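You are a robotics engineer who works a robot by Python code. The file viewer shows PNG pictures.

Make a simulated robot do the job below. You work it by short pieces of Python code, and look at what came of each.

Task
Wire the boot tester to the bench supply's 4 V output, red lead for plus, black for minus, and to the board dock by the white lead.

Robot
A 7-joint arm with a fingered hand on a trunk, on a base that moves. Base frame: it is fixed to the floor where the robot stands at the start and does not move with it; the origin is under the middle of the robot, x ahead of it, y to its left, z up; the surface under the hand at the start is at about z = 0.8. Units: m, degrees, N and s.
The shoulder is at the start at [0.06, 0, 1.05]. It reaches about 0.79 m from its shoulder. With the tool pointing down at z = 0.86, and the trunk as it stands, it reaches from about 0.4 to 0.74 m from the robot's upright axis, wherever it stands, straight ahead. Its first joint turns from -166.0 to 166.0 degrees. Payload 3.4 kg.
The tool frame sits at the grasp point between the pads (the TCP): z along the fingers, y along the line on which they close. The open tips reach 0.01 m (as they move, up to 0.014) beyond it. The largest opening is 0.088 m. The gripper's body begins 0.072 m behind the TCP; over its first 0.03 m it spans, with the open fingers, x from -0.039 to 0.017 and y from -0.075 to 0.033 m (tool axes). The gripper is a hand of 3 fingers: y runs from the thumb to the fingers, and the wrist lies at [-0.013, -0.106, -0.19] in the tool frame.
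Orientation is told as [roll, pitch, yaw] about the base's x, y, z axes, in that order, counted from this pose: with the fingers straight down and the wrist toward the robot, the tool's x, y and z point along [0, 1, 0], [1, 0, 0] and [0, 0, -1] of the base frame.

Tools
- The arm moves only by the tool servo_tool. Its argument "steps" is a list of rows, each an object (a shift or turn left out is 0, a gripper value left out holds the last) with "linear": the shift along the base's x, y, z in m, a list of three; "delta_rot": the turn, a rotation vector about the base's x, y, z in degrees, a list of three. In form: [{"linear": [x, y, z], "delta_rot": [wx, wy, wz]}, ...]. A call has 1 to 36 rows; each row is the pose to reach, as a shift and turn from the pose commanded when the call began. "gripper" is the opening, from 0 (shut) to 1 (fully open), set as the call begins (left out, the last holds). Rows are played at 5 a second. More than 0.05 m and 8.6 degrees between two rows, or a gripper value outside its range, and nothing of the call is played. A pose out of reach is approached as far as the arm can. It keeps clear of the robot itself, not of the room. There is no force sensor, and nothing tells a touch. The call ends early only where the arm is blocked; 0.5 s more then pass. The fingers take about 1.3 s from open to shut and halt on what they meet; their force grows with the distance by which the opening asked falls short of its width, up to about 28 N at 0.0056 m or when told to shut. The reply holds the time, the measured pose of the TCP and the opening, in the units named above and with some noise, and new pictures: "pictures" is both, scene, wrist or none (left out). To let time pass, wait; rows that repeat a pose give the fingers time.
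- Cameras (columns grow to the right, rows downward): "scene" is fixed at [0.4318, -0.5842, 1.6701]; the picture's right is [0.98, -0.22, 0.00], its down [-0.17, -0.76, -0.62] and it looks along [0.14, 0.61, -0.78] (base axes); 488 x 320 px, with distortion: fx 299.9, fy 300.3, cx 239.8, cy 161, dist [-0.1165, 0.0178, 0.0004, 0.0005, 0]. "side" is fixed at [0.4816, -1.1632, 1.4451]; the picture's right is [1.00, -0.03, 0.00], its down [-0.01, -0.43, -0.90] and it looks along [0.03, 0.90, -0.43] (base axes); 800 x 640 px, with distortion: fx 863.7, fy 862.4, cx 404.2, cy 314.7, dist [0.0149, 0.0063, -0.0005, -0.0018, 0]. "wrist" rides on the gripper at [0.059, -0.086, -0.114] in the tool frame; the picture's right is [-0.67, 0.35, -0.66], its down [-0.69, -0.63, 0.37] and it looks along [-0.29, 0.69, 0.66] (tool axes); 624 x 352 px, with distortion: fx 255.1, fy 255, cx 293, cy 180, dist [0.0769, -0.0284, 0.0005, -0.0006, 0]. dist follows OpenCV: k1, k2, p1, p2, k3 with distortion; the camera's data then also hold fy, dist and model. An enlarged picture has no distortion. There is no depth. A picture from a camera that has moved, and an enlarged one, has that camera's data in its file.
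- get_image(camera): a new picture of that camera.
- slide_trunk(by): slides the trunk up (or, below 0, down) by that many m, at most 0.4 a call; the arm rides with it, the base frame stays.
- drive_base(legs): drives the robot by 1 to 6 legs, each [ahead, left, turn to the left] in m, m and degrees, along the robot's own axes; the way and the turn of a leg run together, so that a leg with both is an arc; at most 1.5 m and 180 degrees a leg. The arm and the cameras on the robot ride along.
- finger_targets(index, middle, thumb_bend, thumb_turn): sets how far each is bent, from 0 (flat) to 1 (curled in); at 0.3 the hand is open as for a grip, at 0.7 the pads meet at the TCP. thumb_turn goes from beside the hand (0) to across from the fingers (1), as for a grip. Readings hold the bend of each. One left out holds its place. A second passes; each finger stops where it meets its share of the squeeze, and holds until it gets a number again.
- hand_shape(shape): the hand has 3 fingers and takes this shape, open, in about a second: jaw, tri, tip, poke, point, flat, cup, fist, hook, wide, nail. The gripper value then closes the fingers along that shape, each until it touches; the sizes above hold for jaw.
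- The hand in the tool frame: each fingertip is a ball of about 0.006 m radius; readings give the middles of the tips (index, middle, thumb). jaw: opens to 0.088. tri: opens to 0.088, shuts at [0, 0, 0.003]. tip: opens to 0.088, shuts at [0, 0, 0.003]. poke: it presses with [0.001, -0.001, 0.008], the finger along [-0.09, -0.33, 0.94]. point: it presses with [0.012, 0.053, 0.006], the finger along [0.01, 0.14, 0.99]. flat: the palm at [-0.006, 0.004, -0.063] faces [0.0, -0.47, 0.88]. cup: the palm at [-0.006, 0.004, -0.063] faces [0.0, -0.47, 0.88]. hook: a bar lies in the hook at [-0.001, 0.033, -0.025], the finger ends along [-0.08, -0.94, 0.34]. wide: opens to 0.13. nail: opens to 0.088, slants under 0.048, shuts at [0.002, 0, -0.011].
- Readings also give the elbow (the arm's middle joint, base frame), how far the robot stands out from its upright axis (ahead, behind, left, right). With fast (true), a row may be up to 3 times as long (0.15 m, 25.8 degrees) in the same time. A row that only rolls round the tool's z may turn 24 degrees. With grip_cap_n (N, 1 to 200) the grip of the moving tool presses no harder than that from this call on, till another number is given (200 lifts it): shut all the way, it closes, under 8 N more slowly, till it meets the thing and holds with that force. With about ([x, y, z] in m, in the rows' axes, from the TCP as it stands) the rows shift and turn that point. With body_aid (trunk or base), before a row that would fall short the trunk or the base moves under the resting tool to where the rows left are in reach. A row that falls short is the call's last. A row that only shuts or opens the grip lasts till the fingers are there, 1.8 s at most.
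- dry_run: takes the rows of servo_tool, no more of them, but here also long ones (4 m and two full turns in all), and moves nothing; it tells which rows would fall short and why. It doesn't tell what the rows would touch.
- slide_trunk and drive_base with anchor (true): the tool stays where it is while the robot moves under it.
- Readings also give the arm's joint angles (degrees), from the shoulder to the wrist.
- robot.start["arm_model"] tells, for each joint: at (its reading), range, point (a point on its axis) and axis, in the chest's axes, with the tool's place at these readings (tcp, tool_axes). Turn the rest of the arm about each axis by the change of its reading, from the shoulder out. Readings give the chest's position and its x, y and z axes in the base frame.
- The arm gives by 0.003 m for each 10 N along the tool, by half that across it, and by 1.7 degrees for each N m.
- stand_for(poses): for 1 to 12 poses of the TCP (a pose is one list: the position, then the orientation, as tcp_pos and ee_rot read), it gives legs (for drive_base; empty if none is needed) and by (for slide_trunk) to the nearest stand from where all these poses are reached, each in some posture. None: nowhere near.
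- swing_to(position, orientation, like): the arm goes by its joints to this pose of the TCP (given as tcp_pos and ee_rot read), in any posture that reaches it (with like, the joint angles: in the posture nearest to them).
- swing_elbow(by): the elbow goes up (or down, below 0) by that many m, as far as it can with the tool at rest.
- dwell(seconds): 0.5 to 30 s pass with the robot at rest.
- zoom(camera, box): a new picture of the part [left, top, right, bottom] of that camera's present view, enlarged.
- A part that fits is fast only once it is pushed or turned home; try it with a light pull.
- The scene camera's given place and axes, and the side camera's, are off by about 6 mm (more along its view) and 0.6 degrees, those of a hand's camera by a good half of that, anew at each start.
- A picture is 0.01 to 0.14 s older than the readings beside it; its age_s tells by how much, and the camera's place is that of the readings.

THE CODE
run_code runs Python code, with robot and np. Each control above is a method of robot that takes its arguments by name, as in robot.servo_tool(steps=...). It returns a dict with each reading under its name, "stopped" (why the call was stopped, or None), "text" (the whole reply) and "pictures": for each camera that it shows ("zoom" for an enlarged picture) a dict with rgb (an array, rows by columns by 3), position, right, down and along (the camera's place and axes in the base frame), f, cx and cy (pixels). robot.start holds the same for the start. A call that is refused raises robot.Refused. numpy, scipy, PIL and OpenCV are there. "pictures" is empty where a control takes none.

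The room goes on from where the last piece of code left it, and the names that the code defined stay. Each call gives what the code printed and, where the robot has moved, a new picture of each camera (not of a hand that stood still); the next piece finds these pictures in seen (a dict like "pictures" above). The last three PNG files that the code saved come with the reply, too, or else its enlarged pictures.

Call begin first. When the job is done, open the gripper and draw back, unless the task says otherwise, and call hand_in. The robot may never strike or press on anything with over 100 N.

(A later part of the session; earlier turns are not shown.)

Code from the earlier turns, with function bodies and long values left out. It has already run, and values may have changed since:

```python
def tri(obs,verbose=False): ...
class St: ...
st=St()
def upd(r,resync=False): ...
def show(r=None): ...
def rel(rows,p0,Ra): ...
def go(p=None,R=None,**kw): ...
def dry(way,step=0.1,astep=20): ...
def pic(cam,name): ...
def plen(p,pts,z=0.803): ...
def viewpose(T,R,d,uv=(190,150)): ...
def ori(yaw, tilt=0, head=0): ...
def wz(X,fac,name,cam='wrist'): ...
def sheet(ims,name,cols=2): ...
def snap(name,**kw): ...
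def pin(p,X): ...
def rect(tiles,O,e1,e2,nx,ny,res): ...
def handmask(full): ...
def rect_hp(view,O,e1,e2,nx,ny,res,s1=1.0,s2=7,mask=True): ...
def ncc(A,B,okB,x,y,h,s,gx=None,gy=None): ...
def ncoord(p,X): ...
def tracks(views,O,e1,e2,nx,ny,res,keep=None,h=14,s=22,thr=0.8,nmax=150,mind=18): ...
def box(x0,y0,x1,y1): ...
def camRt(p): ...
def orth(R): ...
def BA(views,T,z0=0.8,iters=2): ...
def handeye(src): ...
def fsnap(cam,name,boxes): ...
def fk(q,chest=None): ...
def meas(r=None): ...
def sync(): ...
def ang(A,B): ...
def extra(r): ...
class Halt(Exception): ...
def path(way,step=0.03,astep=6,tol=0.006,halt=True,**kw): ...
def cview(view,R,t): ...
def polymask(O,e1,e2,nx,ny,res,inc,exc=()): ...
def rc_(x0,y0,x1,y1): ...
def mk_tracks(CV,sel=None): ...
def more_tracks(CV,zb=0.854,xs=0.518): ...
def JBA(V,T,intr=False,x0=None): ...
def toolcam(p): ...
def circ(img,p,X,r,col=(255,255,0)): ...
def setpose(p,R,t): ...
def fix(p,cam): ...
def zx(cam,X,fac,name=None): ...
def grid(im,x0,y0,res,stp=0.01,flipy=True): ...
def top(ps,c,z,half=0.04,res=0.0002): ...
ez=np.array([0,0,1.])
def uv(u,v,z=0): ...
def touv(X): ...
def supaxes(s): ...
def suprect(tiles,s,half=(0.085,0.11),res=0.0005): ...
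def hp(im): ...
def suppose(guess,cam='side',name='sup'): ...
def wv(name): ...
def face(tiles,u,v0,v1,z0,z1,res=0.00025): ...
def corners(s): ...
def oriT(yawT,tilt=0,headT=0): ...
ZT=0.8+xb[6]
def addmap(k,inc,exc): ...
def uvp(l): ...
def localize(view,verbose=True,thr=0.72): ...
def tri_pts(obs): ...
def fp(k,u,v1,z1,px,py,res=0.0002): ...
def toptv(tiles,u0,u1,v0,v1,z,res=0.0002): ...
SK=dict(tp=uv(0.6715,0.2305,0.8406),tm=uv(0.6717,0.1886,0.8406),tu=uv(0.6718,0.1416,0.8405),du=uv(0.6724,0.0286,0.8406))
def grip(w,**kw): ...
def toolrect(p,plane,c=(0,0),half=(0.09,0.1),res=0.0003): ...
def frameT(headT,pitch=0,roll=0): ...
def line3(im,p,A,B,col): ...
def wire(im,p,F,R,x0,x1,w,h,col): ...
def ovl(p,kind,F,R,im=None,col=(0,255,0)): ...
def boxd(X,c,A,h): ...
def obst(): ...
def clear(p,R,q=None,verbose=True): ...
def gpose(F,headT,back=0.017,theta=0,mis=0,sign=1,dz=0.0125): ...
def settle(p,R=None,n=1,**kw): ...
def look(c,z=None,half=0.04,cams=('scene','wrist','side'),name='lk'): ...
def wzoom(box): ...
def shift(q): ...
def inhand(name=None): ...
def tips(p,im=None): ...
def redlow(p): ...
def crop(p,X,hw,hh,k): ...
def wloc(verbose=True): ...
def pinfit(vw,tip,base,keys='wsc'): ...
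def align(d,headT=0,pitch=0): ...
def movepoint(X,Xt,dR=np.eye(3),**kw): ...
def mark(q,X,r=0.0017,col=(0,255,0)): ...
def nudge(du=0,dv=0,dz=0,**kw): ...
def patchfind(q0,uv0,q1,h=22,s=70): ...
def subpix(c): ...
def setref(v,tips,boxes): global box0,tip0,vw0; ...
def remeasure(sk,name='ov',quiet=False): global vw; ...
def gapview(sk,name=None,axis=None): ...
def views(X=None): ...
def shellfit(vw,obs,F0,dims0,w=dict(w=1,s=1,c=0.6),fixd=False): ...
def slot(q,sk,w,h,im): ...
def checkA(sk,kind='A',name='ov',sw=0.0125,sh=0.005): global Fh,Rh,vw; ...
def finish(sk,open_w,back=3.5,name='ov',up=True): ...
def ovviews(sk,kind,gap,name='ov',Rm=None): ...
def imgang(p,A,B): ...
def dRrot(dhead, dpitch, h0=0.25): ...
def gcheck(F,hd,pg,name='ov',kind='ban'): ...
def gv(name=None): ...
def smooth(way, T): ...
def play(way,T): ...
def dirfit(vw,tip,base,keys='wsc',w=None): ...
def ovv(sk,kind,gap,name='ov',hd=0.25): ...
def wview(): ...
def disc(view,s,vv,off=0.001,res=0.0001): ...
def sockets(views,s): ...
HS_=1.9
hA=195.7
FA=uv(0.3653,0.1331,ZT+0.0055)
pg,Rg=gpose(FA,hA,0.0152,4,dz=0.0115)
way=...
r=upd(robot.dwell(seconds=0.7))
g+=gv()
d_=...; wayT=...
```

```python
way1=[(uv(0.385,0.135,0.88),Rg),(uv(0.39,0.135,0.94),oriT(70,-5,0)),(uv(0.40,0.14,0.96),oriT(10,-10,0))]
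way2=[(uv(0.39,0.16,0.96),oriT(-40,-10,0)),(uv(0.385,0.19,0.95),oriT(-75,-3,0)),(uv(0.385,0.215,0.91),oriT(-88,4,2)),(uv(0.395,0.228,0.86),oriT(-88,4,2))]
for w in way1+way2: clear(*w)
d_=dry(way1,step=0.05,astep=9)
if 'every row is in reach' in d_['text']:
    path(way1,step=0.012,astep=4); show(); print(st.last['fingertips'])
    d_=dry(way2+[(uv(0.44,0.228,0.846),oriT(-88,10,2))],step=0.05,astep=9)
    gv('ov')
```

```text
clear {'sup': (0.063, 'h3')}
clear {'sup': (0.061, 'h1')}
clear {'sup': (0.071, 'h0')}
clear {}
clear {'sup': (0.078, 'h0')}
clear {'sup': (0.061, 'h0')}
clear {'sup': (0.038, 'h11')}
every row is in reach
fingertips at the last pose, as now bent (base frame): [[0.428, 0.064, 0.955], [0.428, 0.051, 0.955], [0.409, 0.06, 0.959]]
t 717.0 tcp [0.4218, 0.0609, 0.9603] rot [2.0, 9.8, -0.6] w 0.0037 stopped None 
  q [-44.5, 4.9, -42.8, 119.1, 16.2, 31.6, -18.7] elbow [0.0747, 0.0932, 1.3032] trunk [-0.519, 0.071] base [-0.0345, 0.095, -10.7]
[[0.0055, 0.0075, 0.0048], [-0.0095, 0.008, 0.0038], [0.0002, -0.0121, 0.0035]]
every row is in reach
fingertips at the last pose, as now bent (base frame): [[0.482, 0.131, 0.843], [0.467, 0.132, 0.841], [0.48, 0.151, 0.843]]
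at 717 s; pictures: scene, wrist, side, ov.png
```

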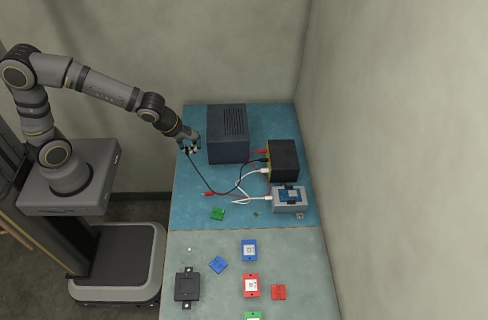

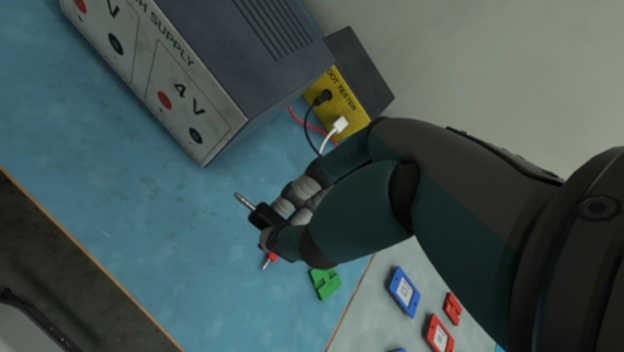

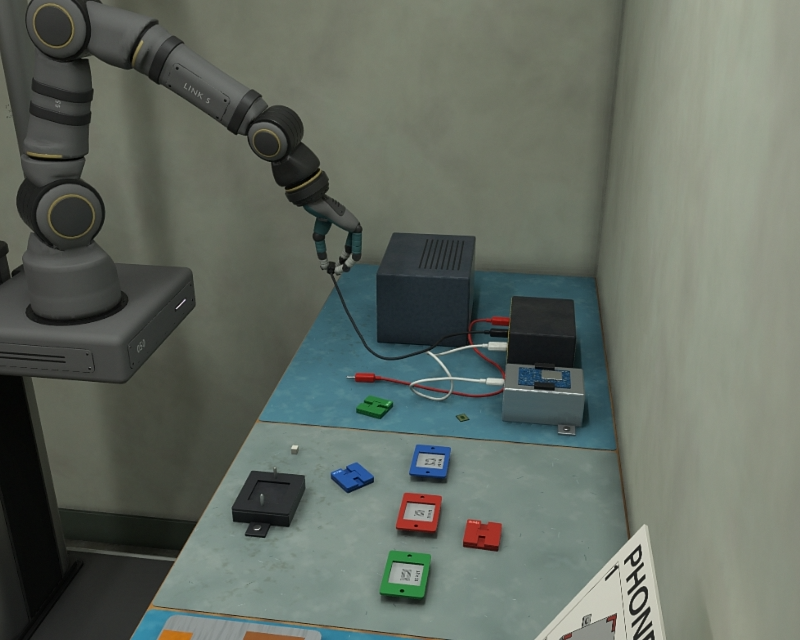

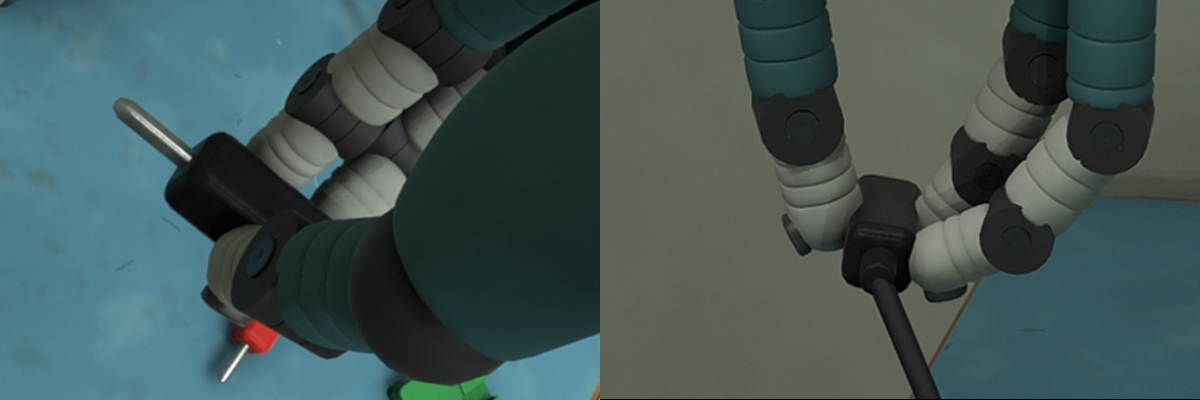

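```python
path(way2+[(uv(0.398,0.228,0.847),oriT(-88,4,2))],step=0.012,astep=4); r=upd(robot.dwell(seconds=0.7)); show(); print(r['fingertips'])
sk=SK['sm']
vw=views(); sheet([vw[k]['rgb'] for k in 'wsc'],'ov',cols=3)
```

```text
t 724.9 tcp [0.4349, 0.1479, 0.8475] rot [4.2, 0.1, -98.8] w 0.0035 stopped None 
  q [-70.2, 50.7, -48.6, 95.4, 1.7, 61.5, 117.8] elbow [0.1575, 0.259, 1.1944] trunk [-0.519, 0.071] base [-0.0345, 0.095, -10.7]
[[0.0059, 0.0071, 0.0036], [-0.0093, 0.0079, 0.0037], [0.0005, -0.0127, 0.0031]]
at 725 s; pictures: scene, wrist, side, ov.png
```

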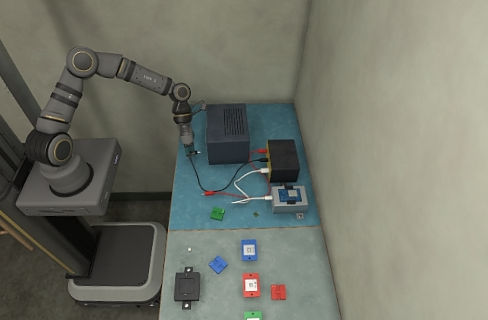

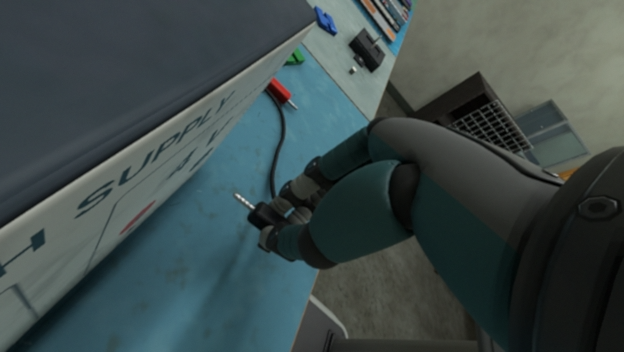

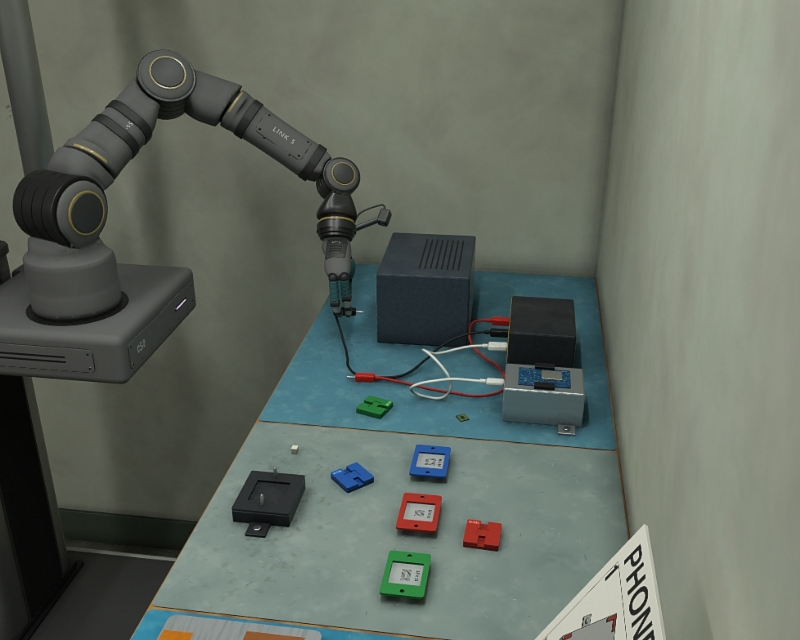

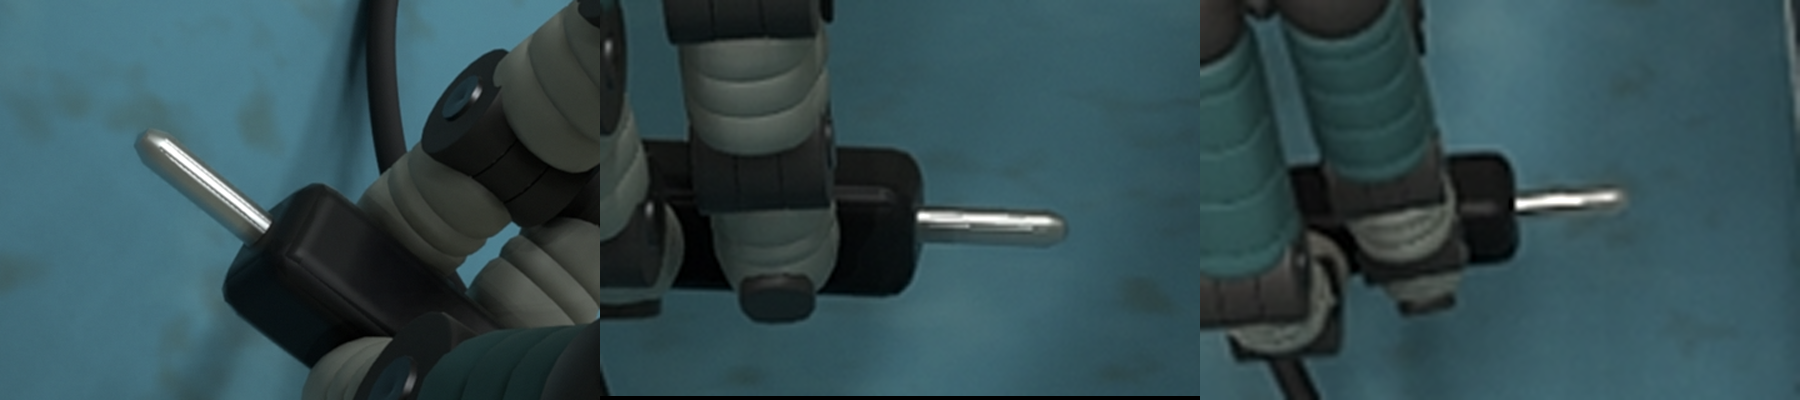

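```python
tp_=[(141,135),(469,230),(428,199)]; bs_=[(257,232),(318,223),(315,203)]
T,B=pinfit(vw,tp_,bs_); d=dirfit(vw,tp_,bs_)
t,R=meas(); TIP_T=R.T@(T-t); print(TIP_T)
X,e=tri([(vw['s'],*tp_[1]),(vw['c'],*tp_[2])]); print('sc',(touv(X)-touv(sk))*1e3,'wsc',(touv(T)-touv(sk))*1e3)
Rw,tw=wloc(); 
def relocw(q,Rw,tw):
    q=dict(q); q['right'],q['down'],q['along']=Rw[:,0],Rw[:,1],Rw[:,2]; q['position']=np.array(tw); return q
vw2=dict(vw); vw2['w']=relocw(vw['w'],Rw,tw)
T2,B2=pinfit(vw2,tp_,bs_); print('loc wsc',(touv(T2)-touv(sk))*1e3)
TIP_C=Rw.T@(T2-tw); print(TIP_C)
```

```text
tip [0.4298 0.2325 0.8399] [0.43 0.32 0.17] base [0.4158 0.2319 0.8399] [0.09 0.06 0.07] len 13.9 head 2.3 pitch -0.2
head 2.1 pitch -0.2 res [-0.2 -0.5  0.5]
[ 0.0306 -0.0031  0.0099]
sc [-24.3924   2.0462  -0.5384] wsc [-24.6591   2.3204  -0.7222]
loc n 27 in 20 rot [-0.01  0.01  0.05] t [ 0.13 -0.17 -0.12]
tip [0.4298 0.2324 0.8399] [0.29 0.25 0.1 ] base [0.4159 0.2318 0.84  ] [0.06 0.07 0.07] len 13.9 head 2.3 pitch -0.2
loc wsc [-24.5731   2.2447  -0.6728]
[-0.0329  0.0073  0.1412]
at 725 s; pictures: 1278_zoom.png, 1279_zoom.png, 1280_zoom.png
```

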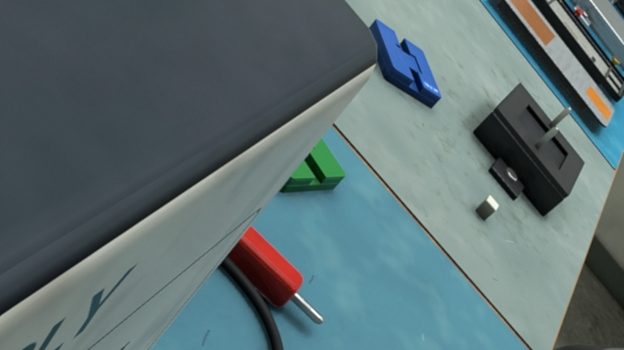

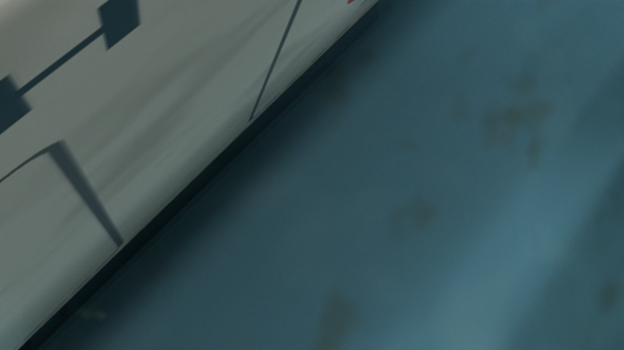

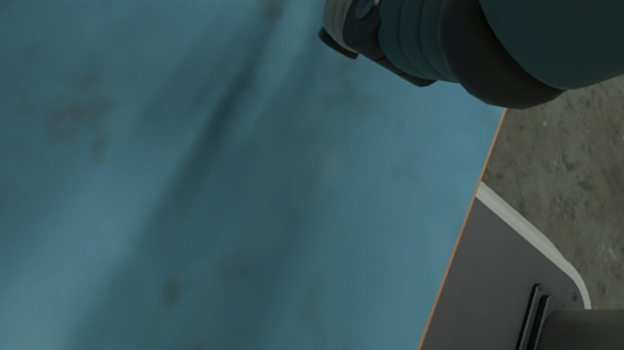

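```python
AX=frameT(HS_)[:,0]; AY=frameT(HS_)[:,1]
def push(da=0,dl=0,dz=0,**kw):
    r=go(st.p+(da*AX+dl*AY+dz*ez)*1e-3,**kw); return upd(robot.dwell(seconds=0.5))
def axview(sk,name='ov',back=0.016):
    global vw
    X=sk-back*AX
    vw=dict(w=crop(zx('wrist',X,5),X,240,160,1.25),s=crop(zx('side',X,6),X,100,66,3),c=crop(zx('scene',X,6),X,60,40,5))
    ims=[]
    for k in 'wsc':
        im=vw[k]['rgb'].copy(); line3(im,vw[k],sk-0.06*AX,sk,(0,255,0))
        for j in range(0,16,2): line3(im,vw[k],sk-j*1e-3*AX+0.003*ez,sk-j*1e-3*AX+(0.006 if j%10==0 else 0.0045)*ez,(0,255,0))
        ims.append(im)
    if name: sheet([vw[k]['rgb'] for k in 'wsc']+ims,name,cols=3)
    return ims
r=nudge(17.6,-2.4,0.65,step=0.004); t,R=meas(); print('rd',(touv(t+R@TIP_T)-touv(sk))*1e3)
ims=axview(sk)
```

```text
rd [-6.0468 -1.1928 -0.8222]
at 727 s; pictures: scene, wrist, side, ov.png
```

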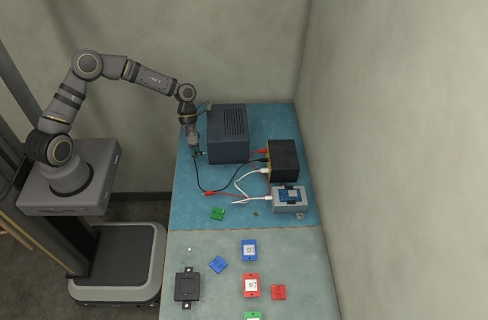

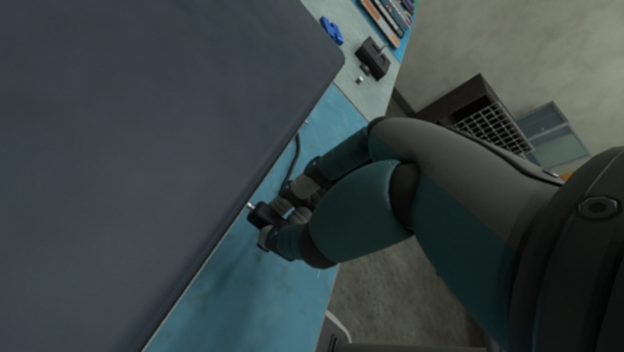

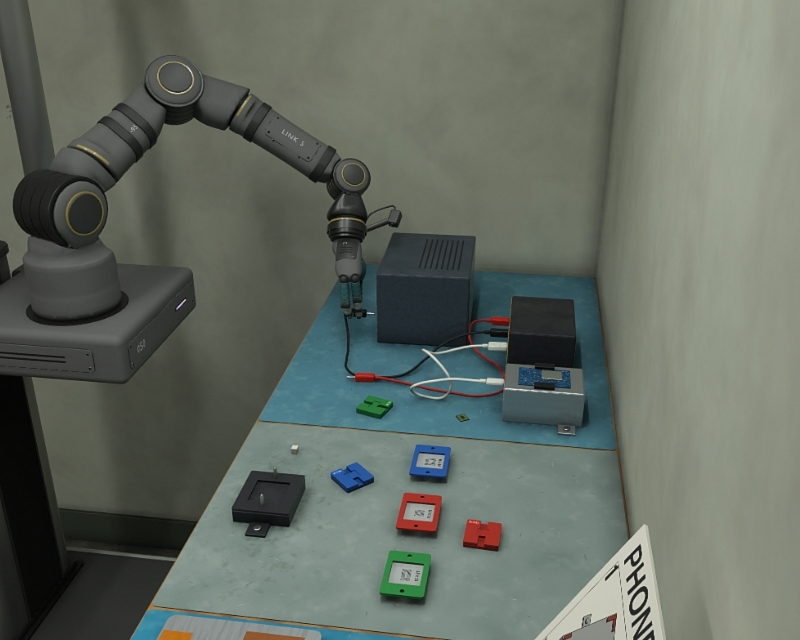

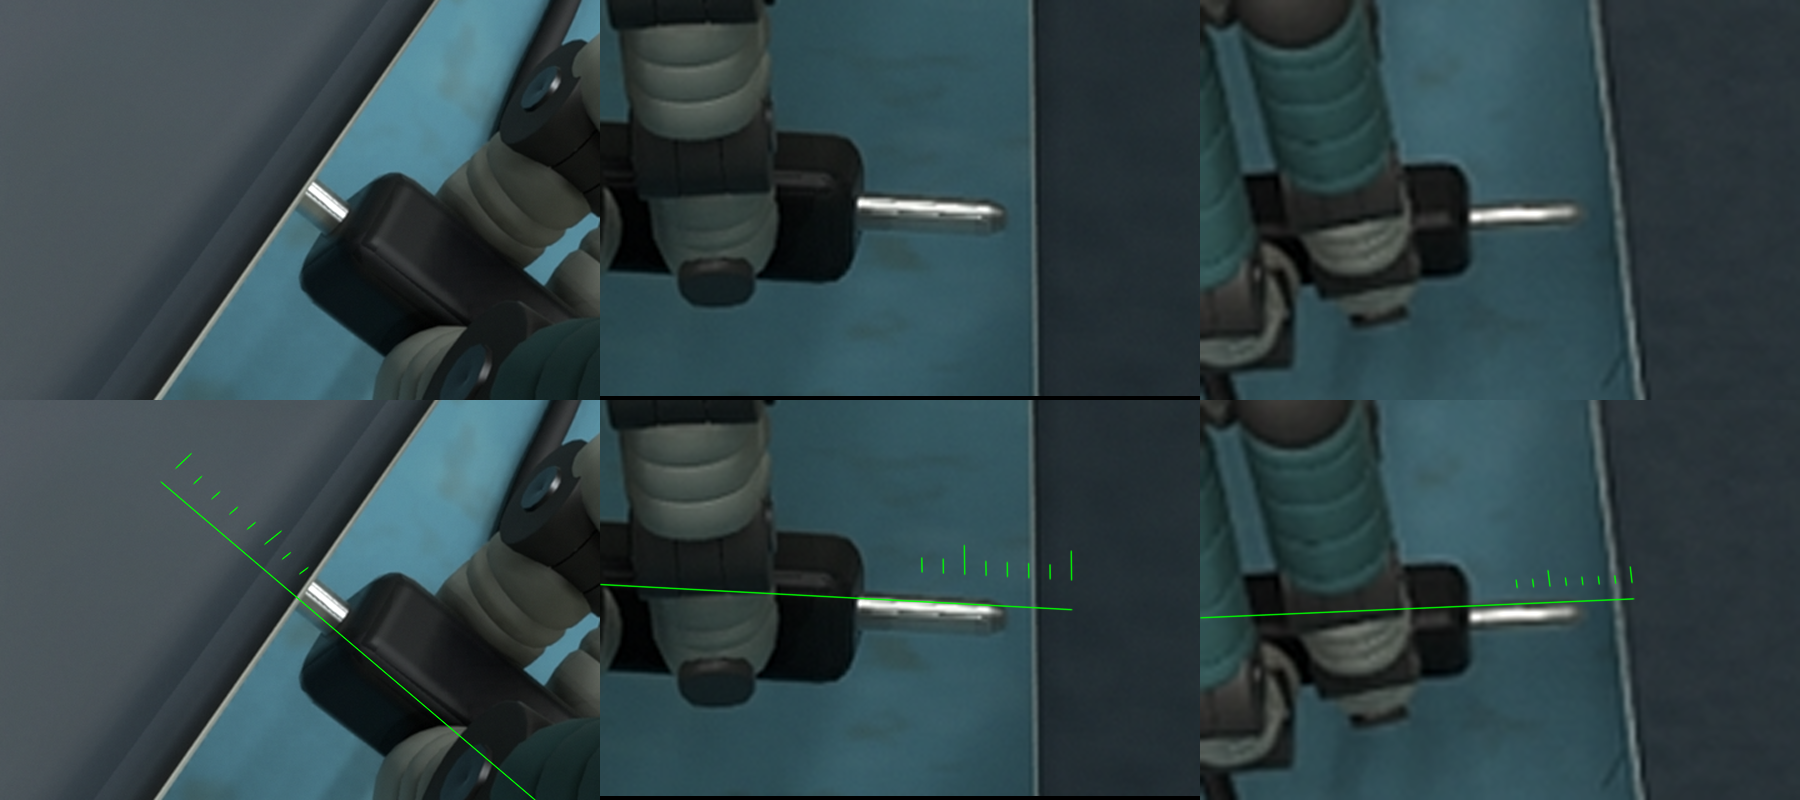

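```python
r=push(2,1.3,0.8,step=0.002); t,R=meas(); print('rd',(touv(t+R@TIP_T)-touv(sk))*1e3)
ims=axview(sk)
```

```text
rd [-2.87    2.379   0.6778]
at 728 s; pictures: scene, wrist, side, ov.png
```

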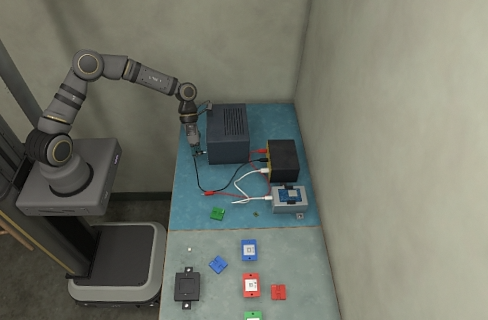

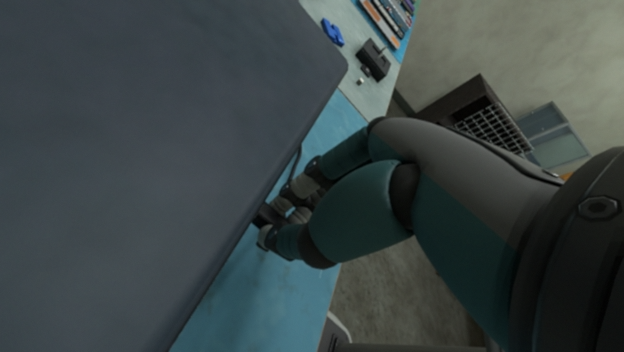

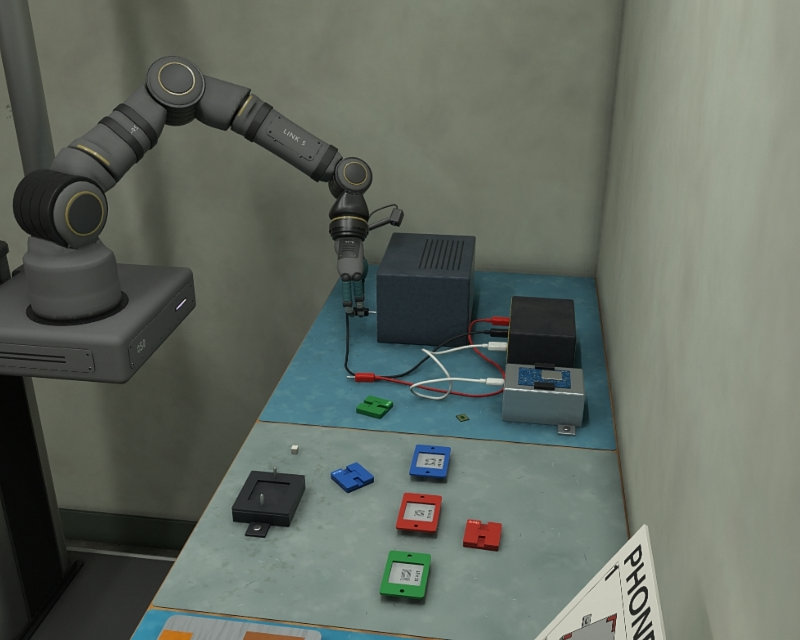

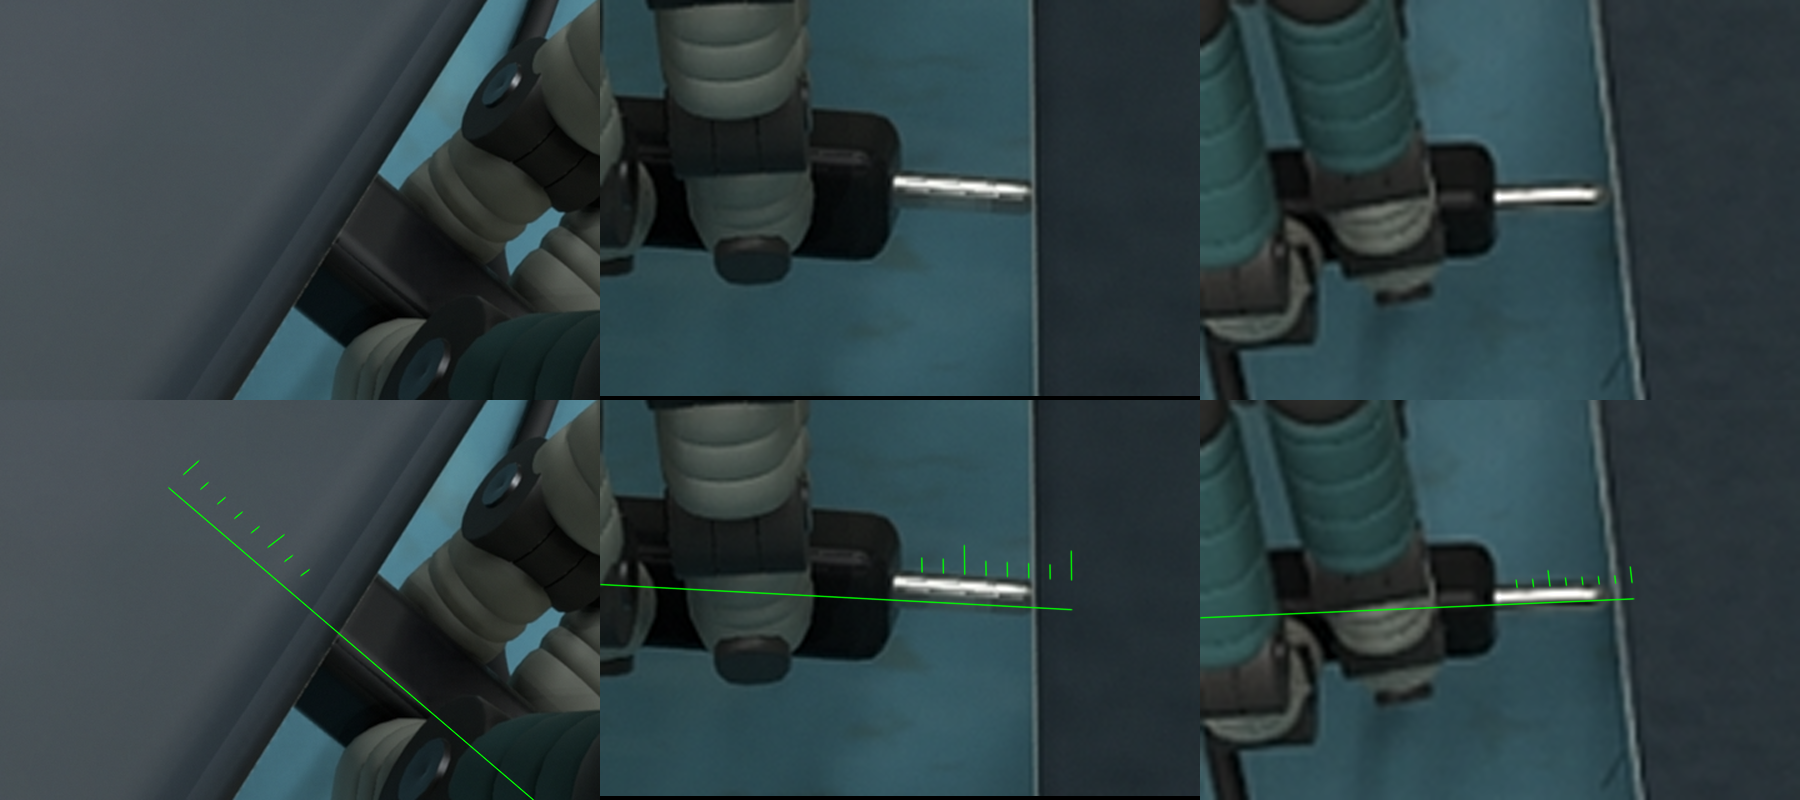

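```python
r=push(0.3,-0.4,-0.6,step=0.002); t,R=meas(); print('rd',(touv(t+R@TIP_T)-touv(sk))*1e3)
ims=axview(sk,None); sheet(ims[1:],'ov',cols=2)
```

```text
rd [-3.0663  2.3409  0.1778]
at 729 s; pictures: scene, wrist, side, ov.png
```

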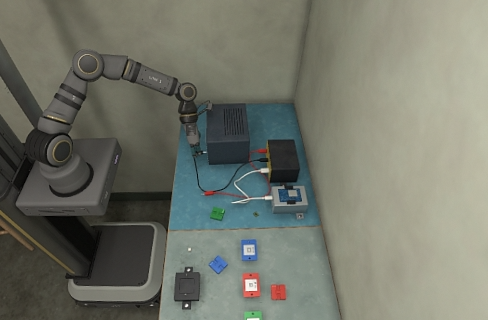

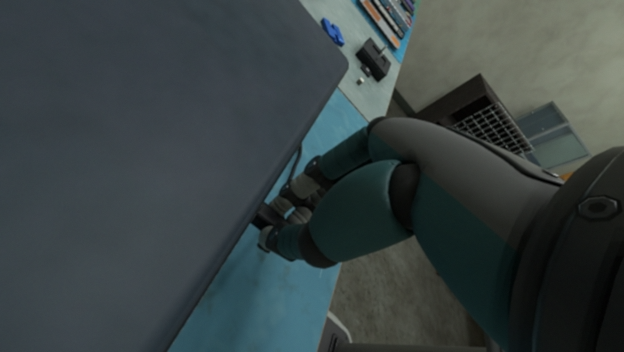

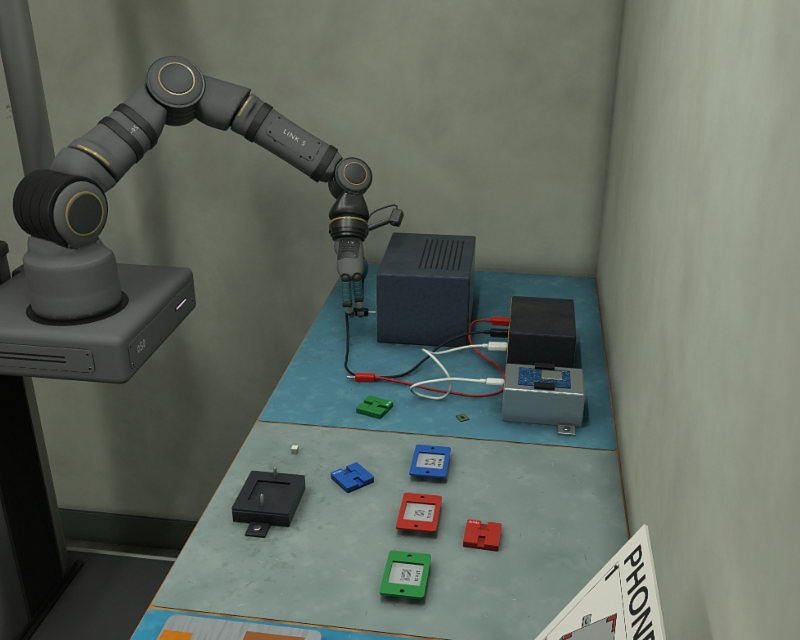

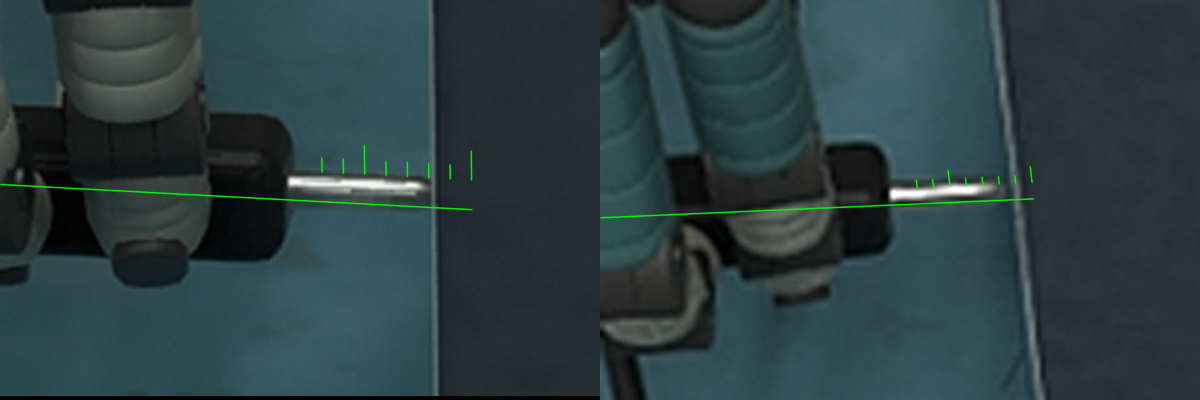

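```python
r=push(0.0,-0.9,-0.6,step=0.002); t,R=meas(); print('rd',(touv(t+R@TIP_T)-touv(sk))*1e3,r['fingertips'])
ims=axview(sk,None)[1:]; r=upd(robot.dwell(seconds=0.5)); t,R=meas(); print('rd',(touv(t+R@TIP_T)-touv(sk))*1e3); ims+=axview(sk,None)[1:]; sheet(ims,'ov',cols=2)
```

```text
rd [-3.729  -0.5385 -0.3222] [[0.0059, 0.0071, 0.0036], [-0.0093, 0.0079, 0.0037], [-0.0001, -0.012, 0.0029]]
rd [-3.8272 -0.5576 -0.3222]
at 731 s; pictures: scene, wrist, side, ov.png
```

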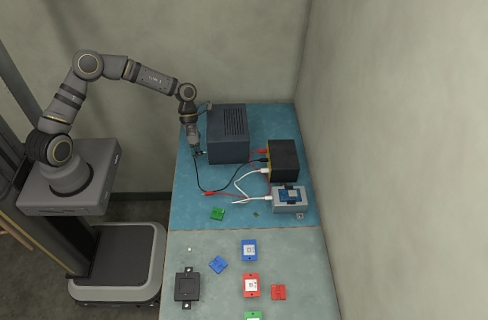

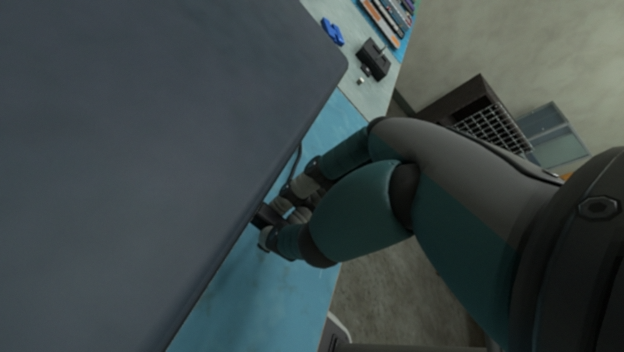

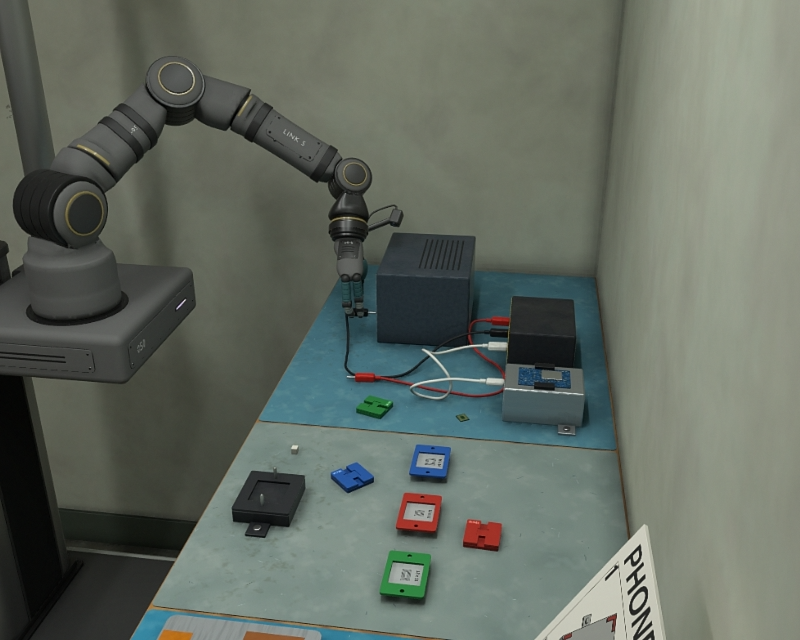

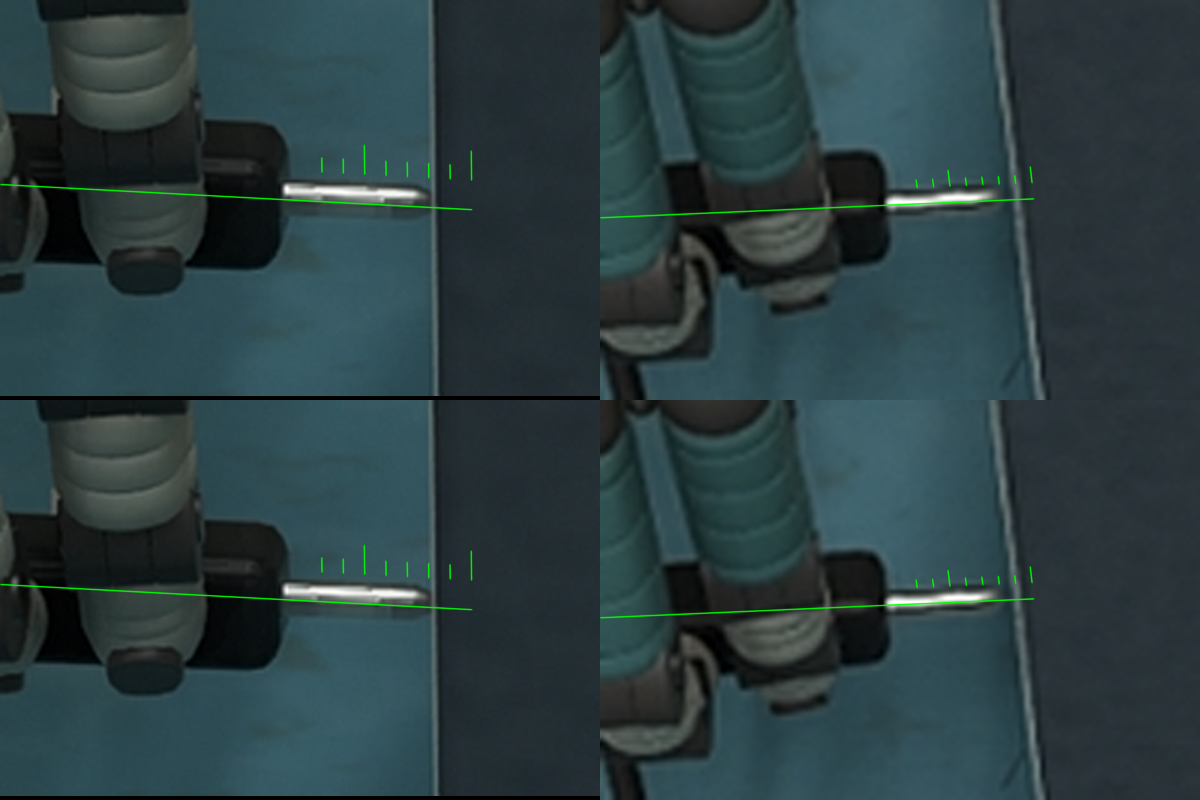

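```python
ims=[]
for da,dz in ((2.7,-0.2),(2.5,0),(2.5,0)):
    r=push(da,0,dz,step=0.0012); t,R=meas(); print('rd',(touv(t+R@TIP_T)-touv(sk))*1e3,'lag',((st.p-t)@AX*1e3).round(1)); ims+=axview(sk,None)[1:]
sheet(ims,'ov',cols=2)
```

```text
rd [-0.7515 -1.1822 -0.2222] lag -2.0
rd [ 0.6883  0.3201 -1.4222] lag -1.0
rd [ 3.8104  1.0289 -1.7222] lag -1.6
at 735 s; pictures: scene, wrist, side, ov.png
```

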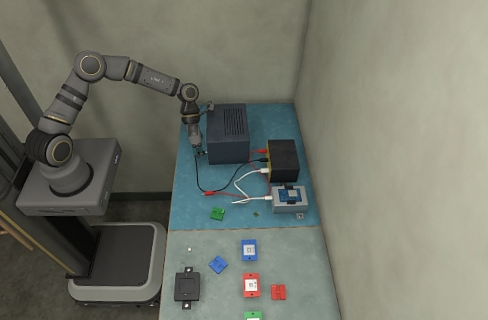

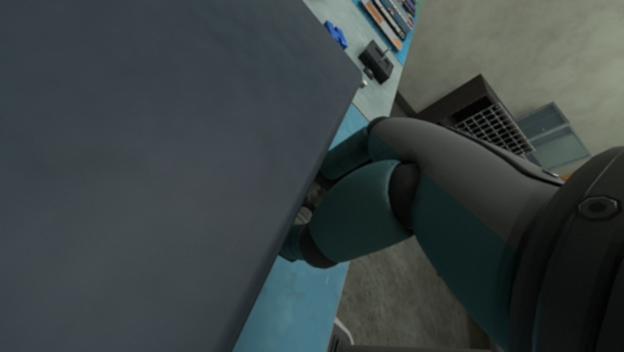

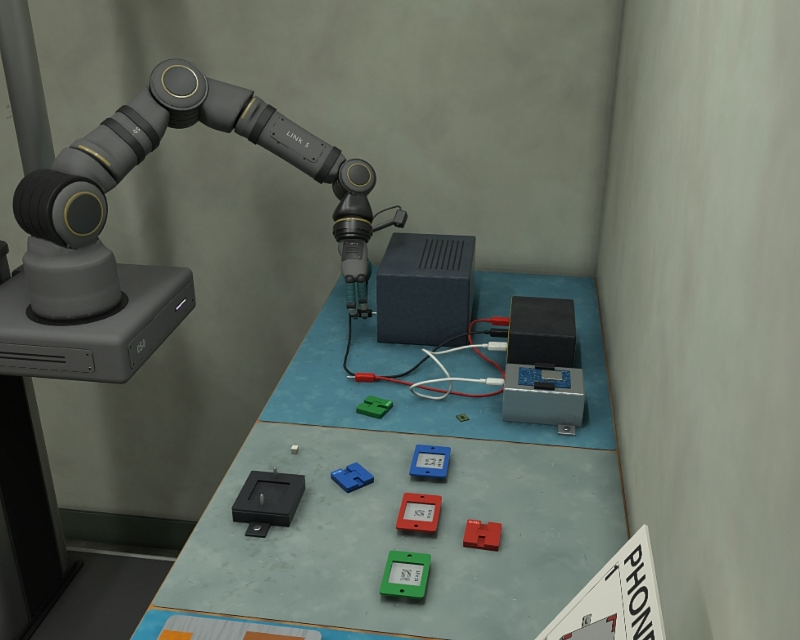

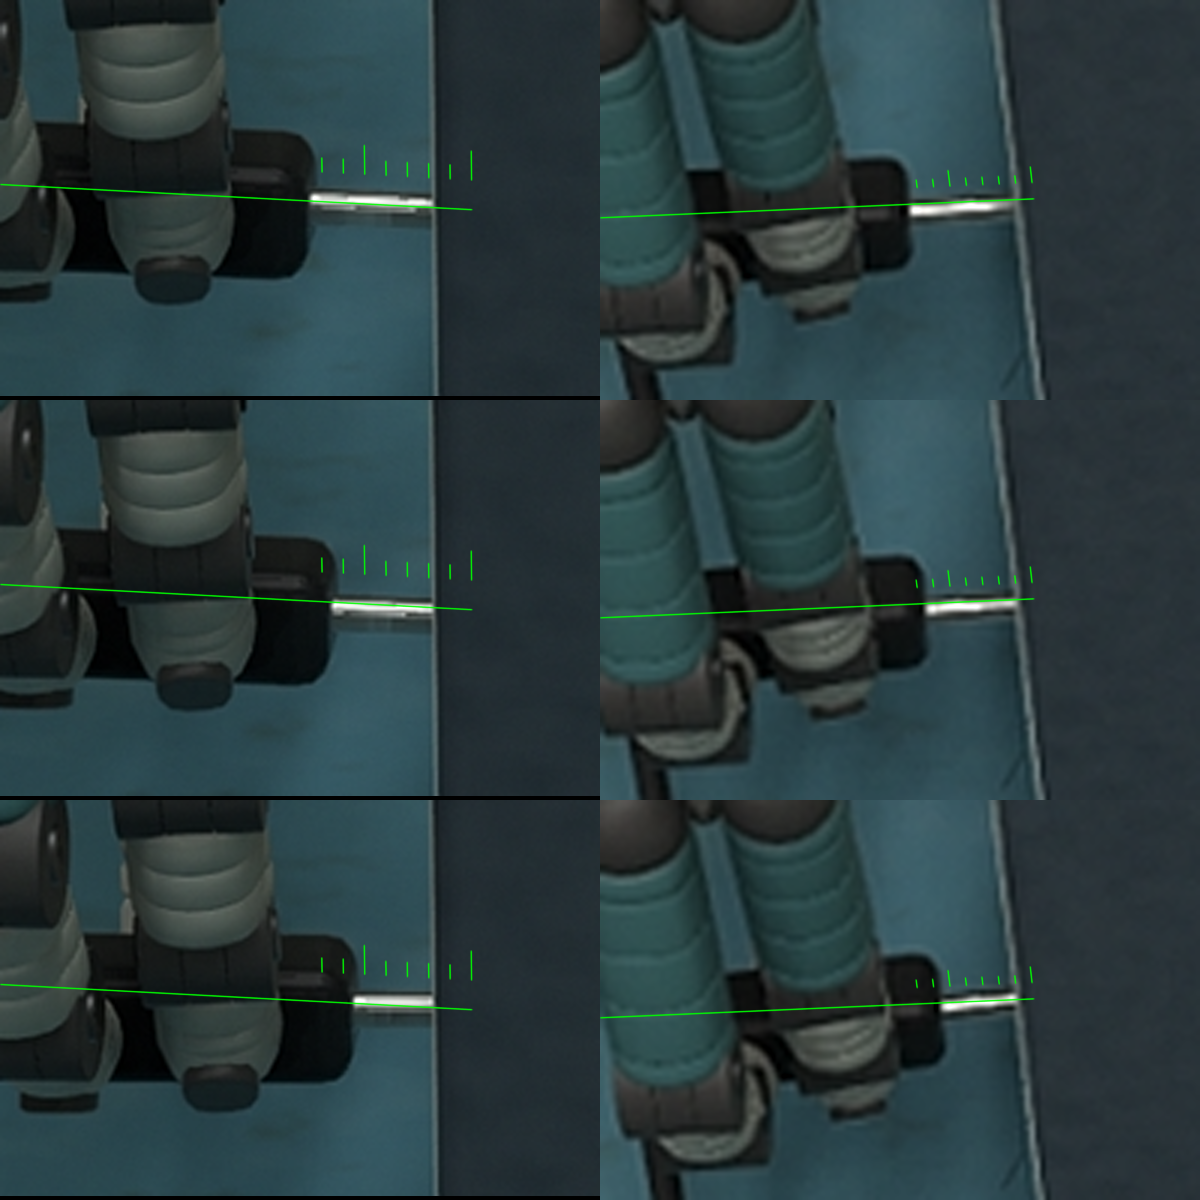

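```python
r=push(4,0,0.8,step=0.0012); t,R=meas(); print('lag',((st.p-t)@AX*1e3).round(1)); ims=axview(sk,None,back=0.02)[1:]
r=grip(0.0,grip_cap_n=3); r=upd(robot.dwell(seconds=0.5))
t,R=meas(); G=t+R@np.array([-0.001,-0.003,0.006])
movepoint(G,G+0.0005*ez,dRrot(0,6,HS_),step=0.002,astep=1.2); r=upd(robot.dwell(seconds=0.5)); print(touv(r['tcp_pos']),touv(st.p),r['gripper_width'],r['fingertips'])
ims+=axview(sk,None,back=0.02)[1:]; sheet(ims,'ov',cols=2); q=zx('side',meas()[0]+[0,0,0.06],4,'a')
```

```text
lag -1.2
[0.4303 0.2258 0.8487] [0.429  0.226  0.8484] 0.004 [[0.0052, 0.0079, 0.0042], [-0.0082, 0.0079, 0.0038], [0.0001, -0.0129, 0.0031]]
at 741 s; pictures: scene, wrist, side, ov.png, a.png
```

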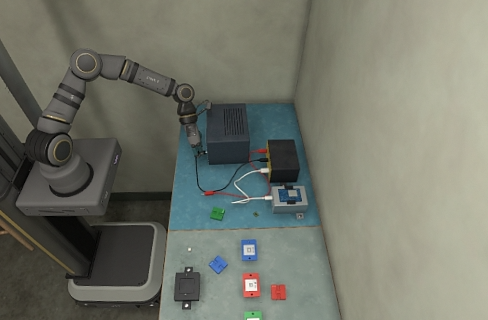

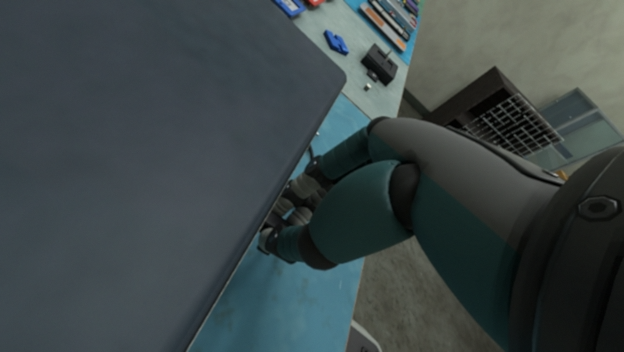

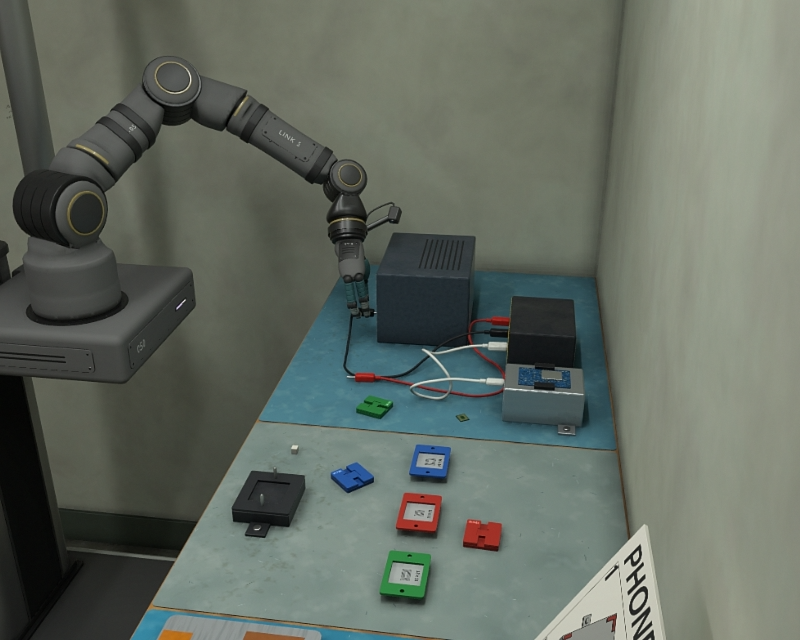

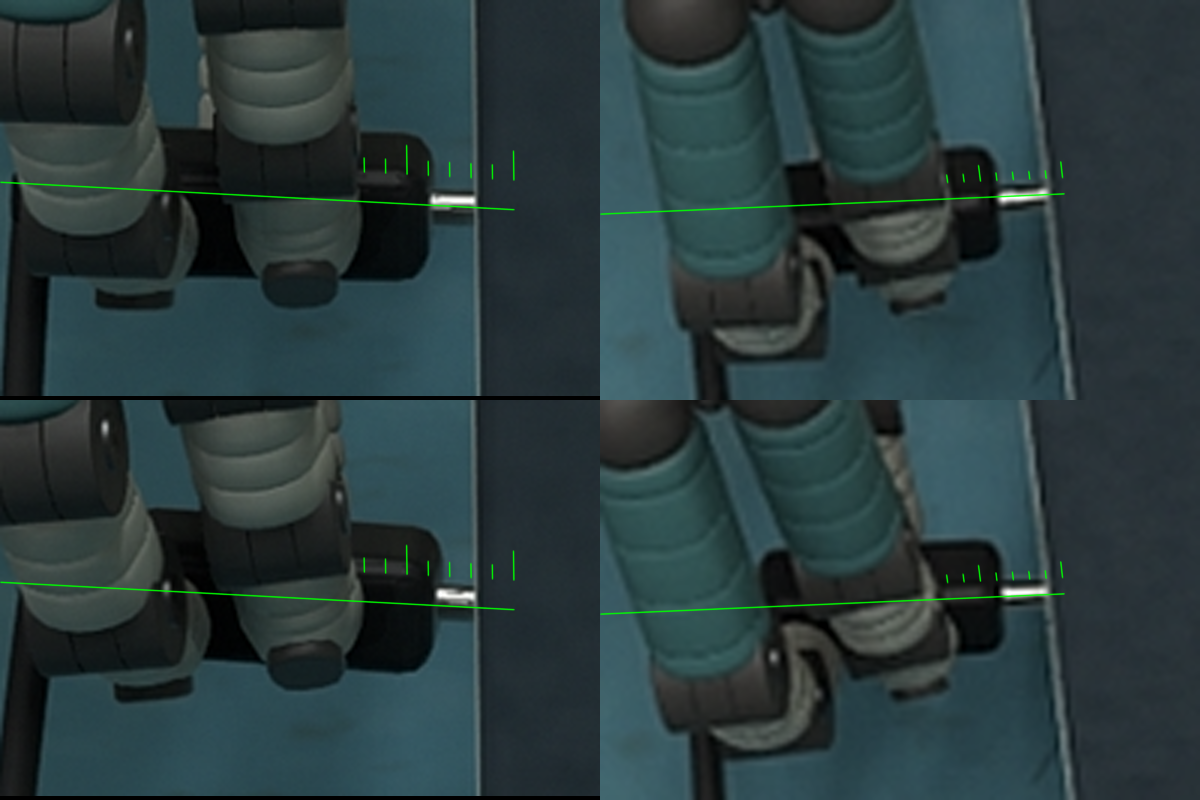

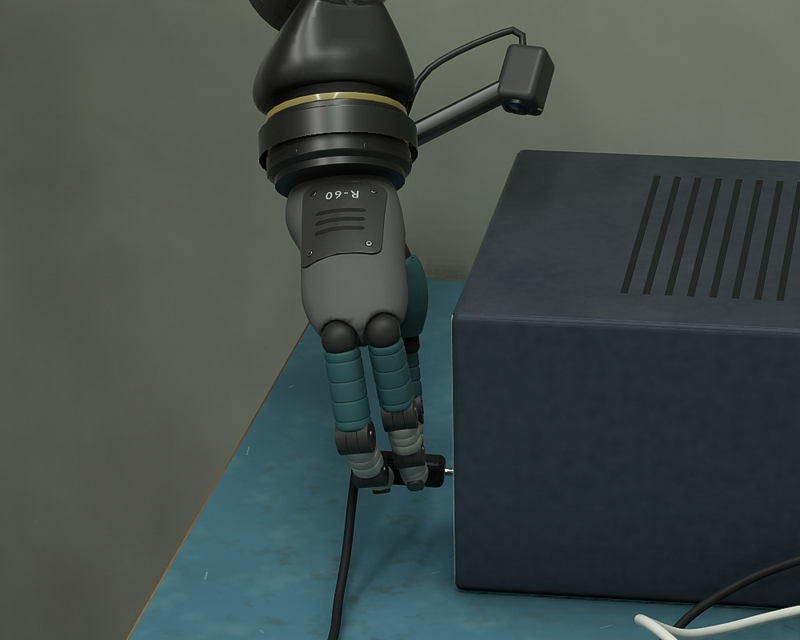

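```python
r=grip(0.0,grip_cap_n=13); ims=[]
for da,dz in ((3,-0.5),(2.5,0),(2.0,0)):
    r=push(da,0,dz,step=0.001,tol=0.012); t,R=meas(); print('lag',((st.p-t)@AX*1e3).round(1),r['fingertips']); ims+=axview(sk,None,back=0.02)[1:]
sheet(ims,'ov',cols=2)
```

```text
lag -0.1 [[0.0052, 0.0079, 0.0042], [-0.0103, 0.008, 0.0039], [-0.0006, -0.012, 0.0023]]
lag 2.2 [[0.0052, 0.0079, 0.0042], [-0.009, 0.008, 0.0038], [-0.0006, -0.012, 0.0023]]
lag 1.4 [[0.0024, 0.0067, 0.0044], [-0.009, 0.008, 0.0038], [-0.0006, -0.012, 0.0023]]
at 746 s; pictures: scene, wrist, side, ov.png
```

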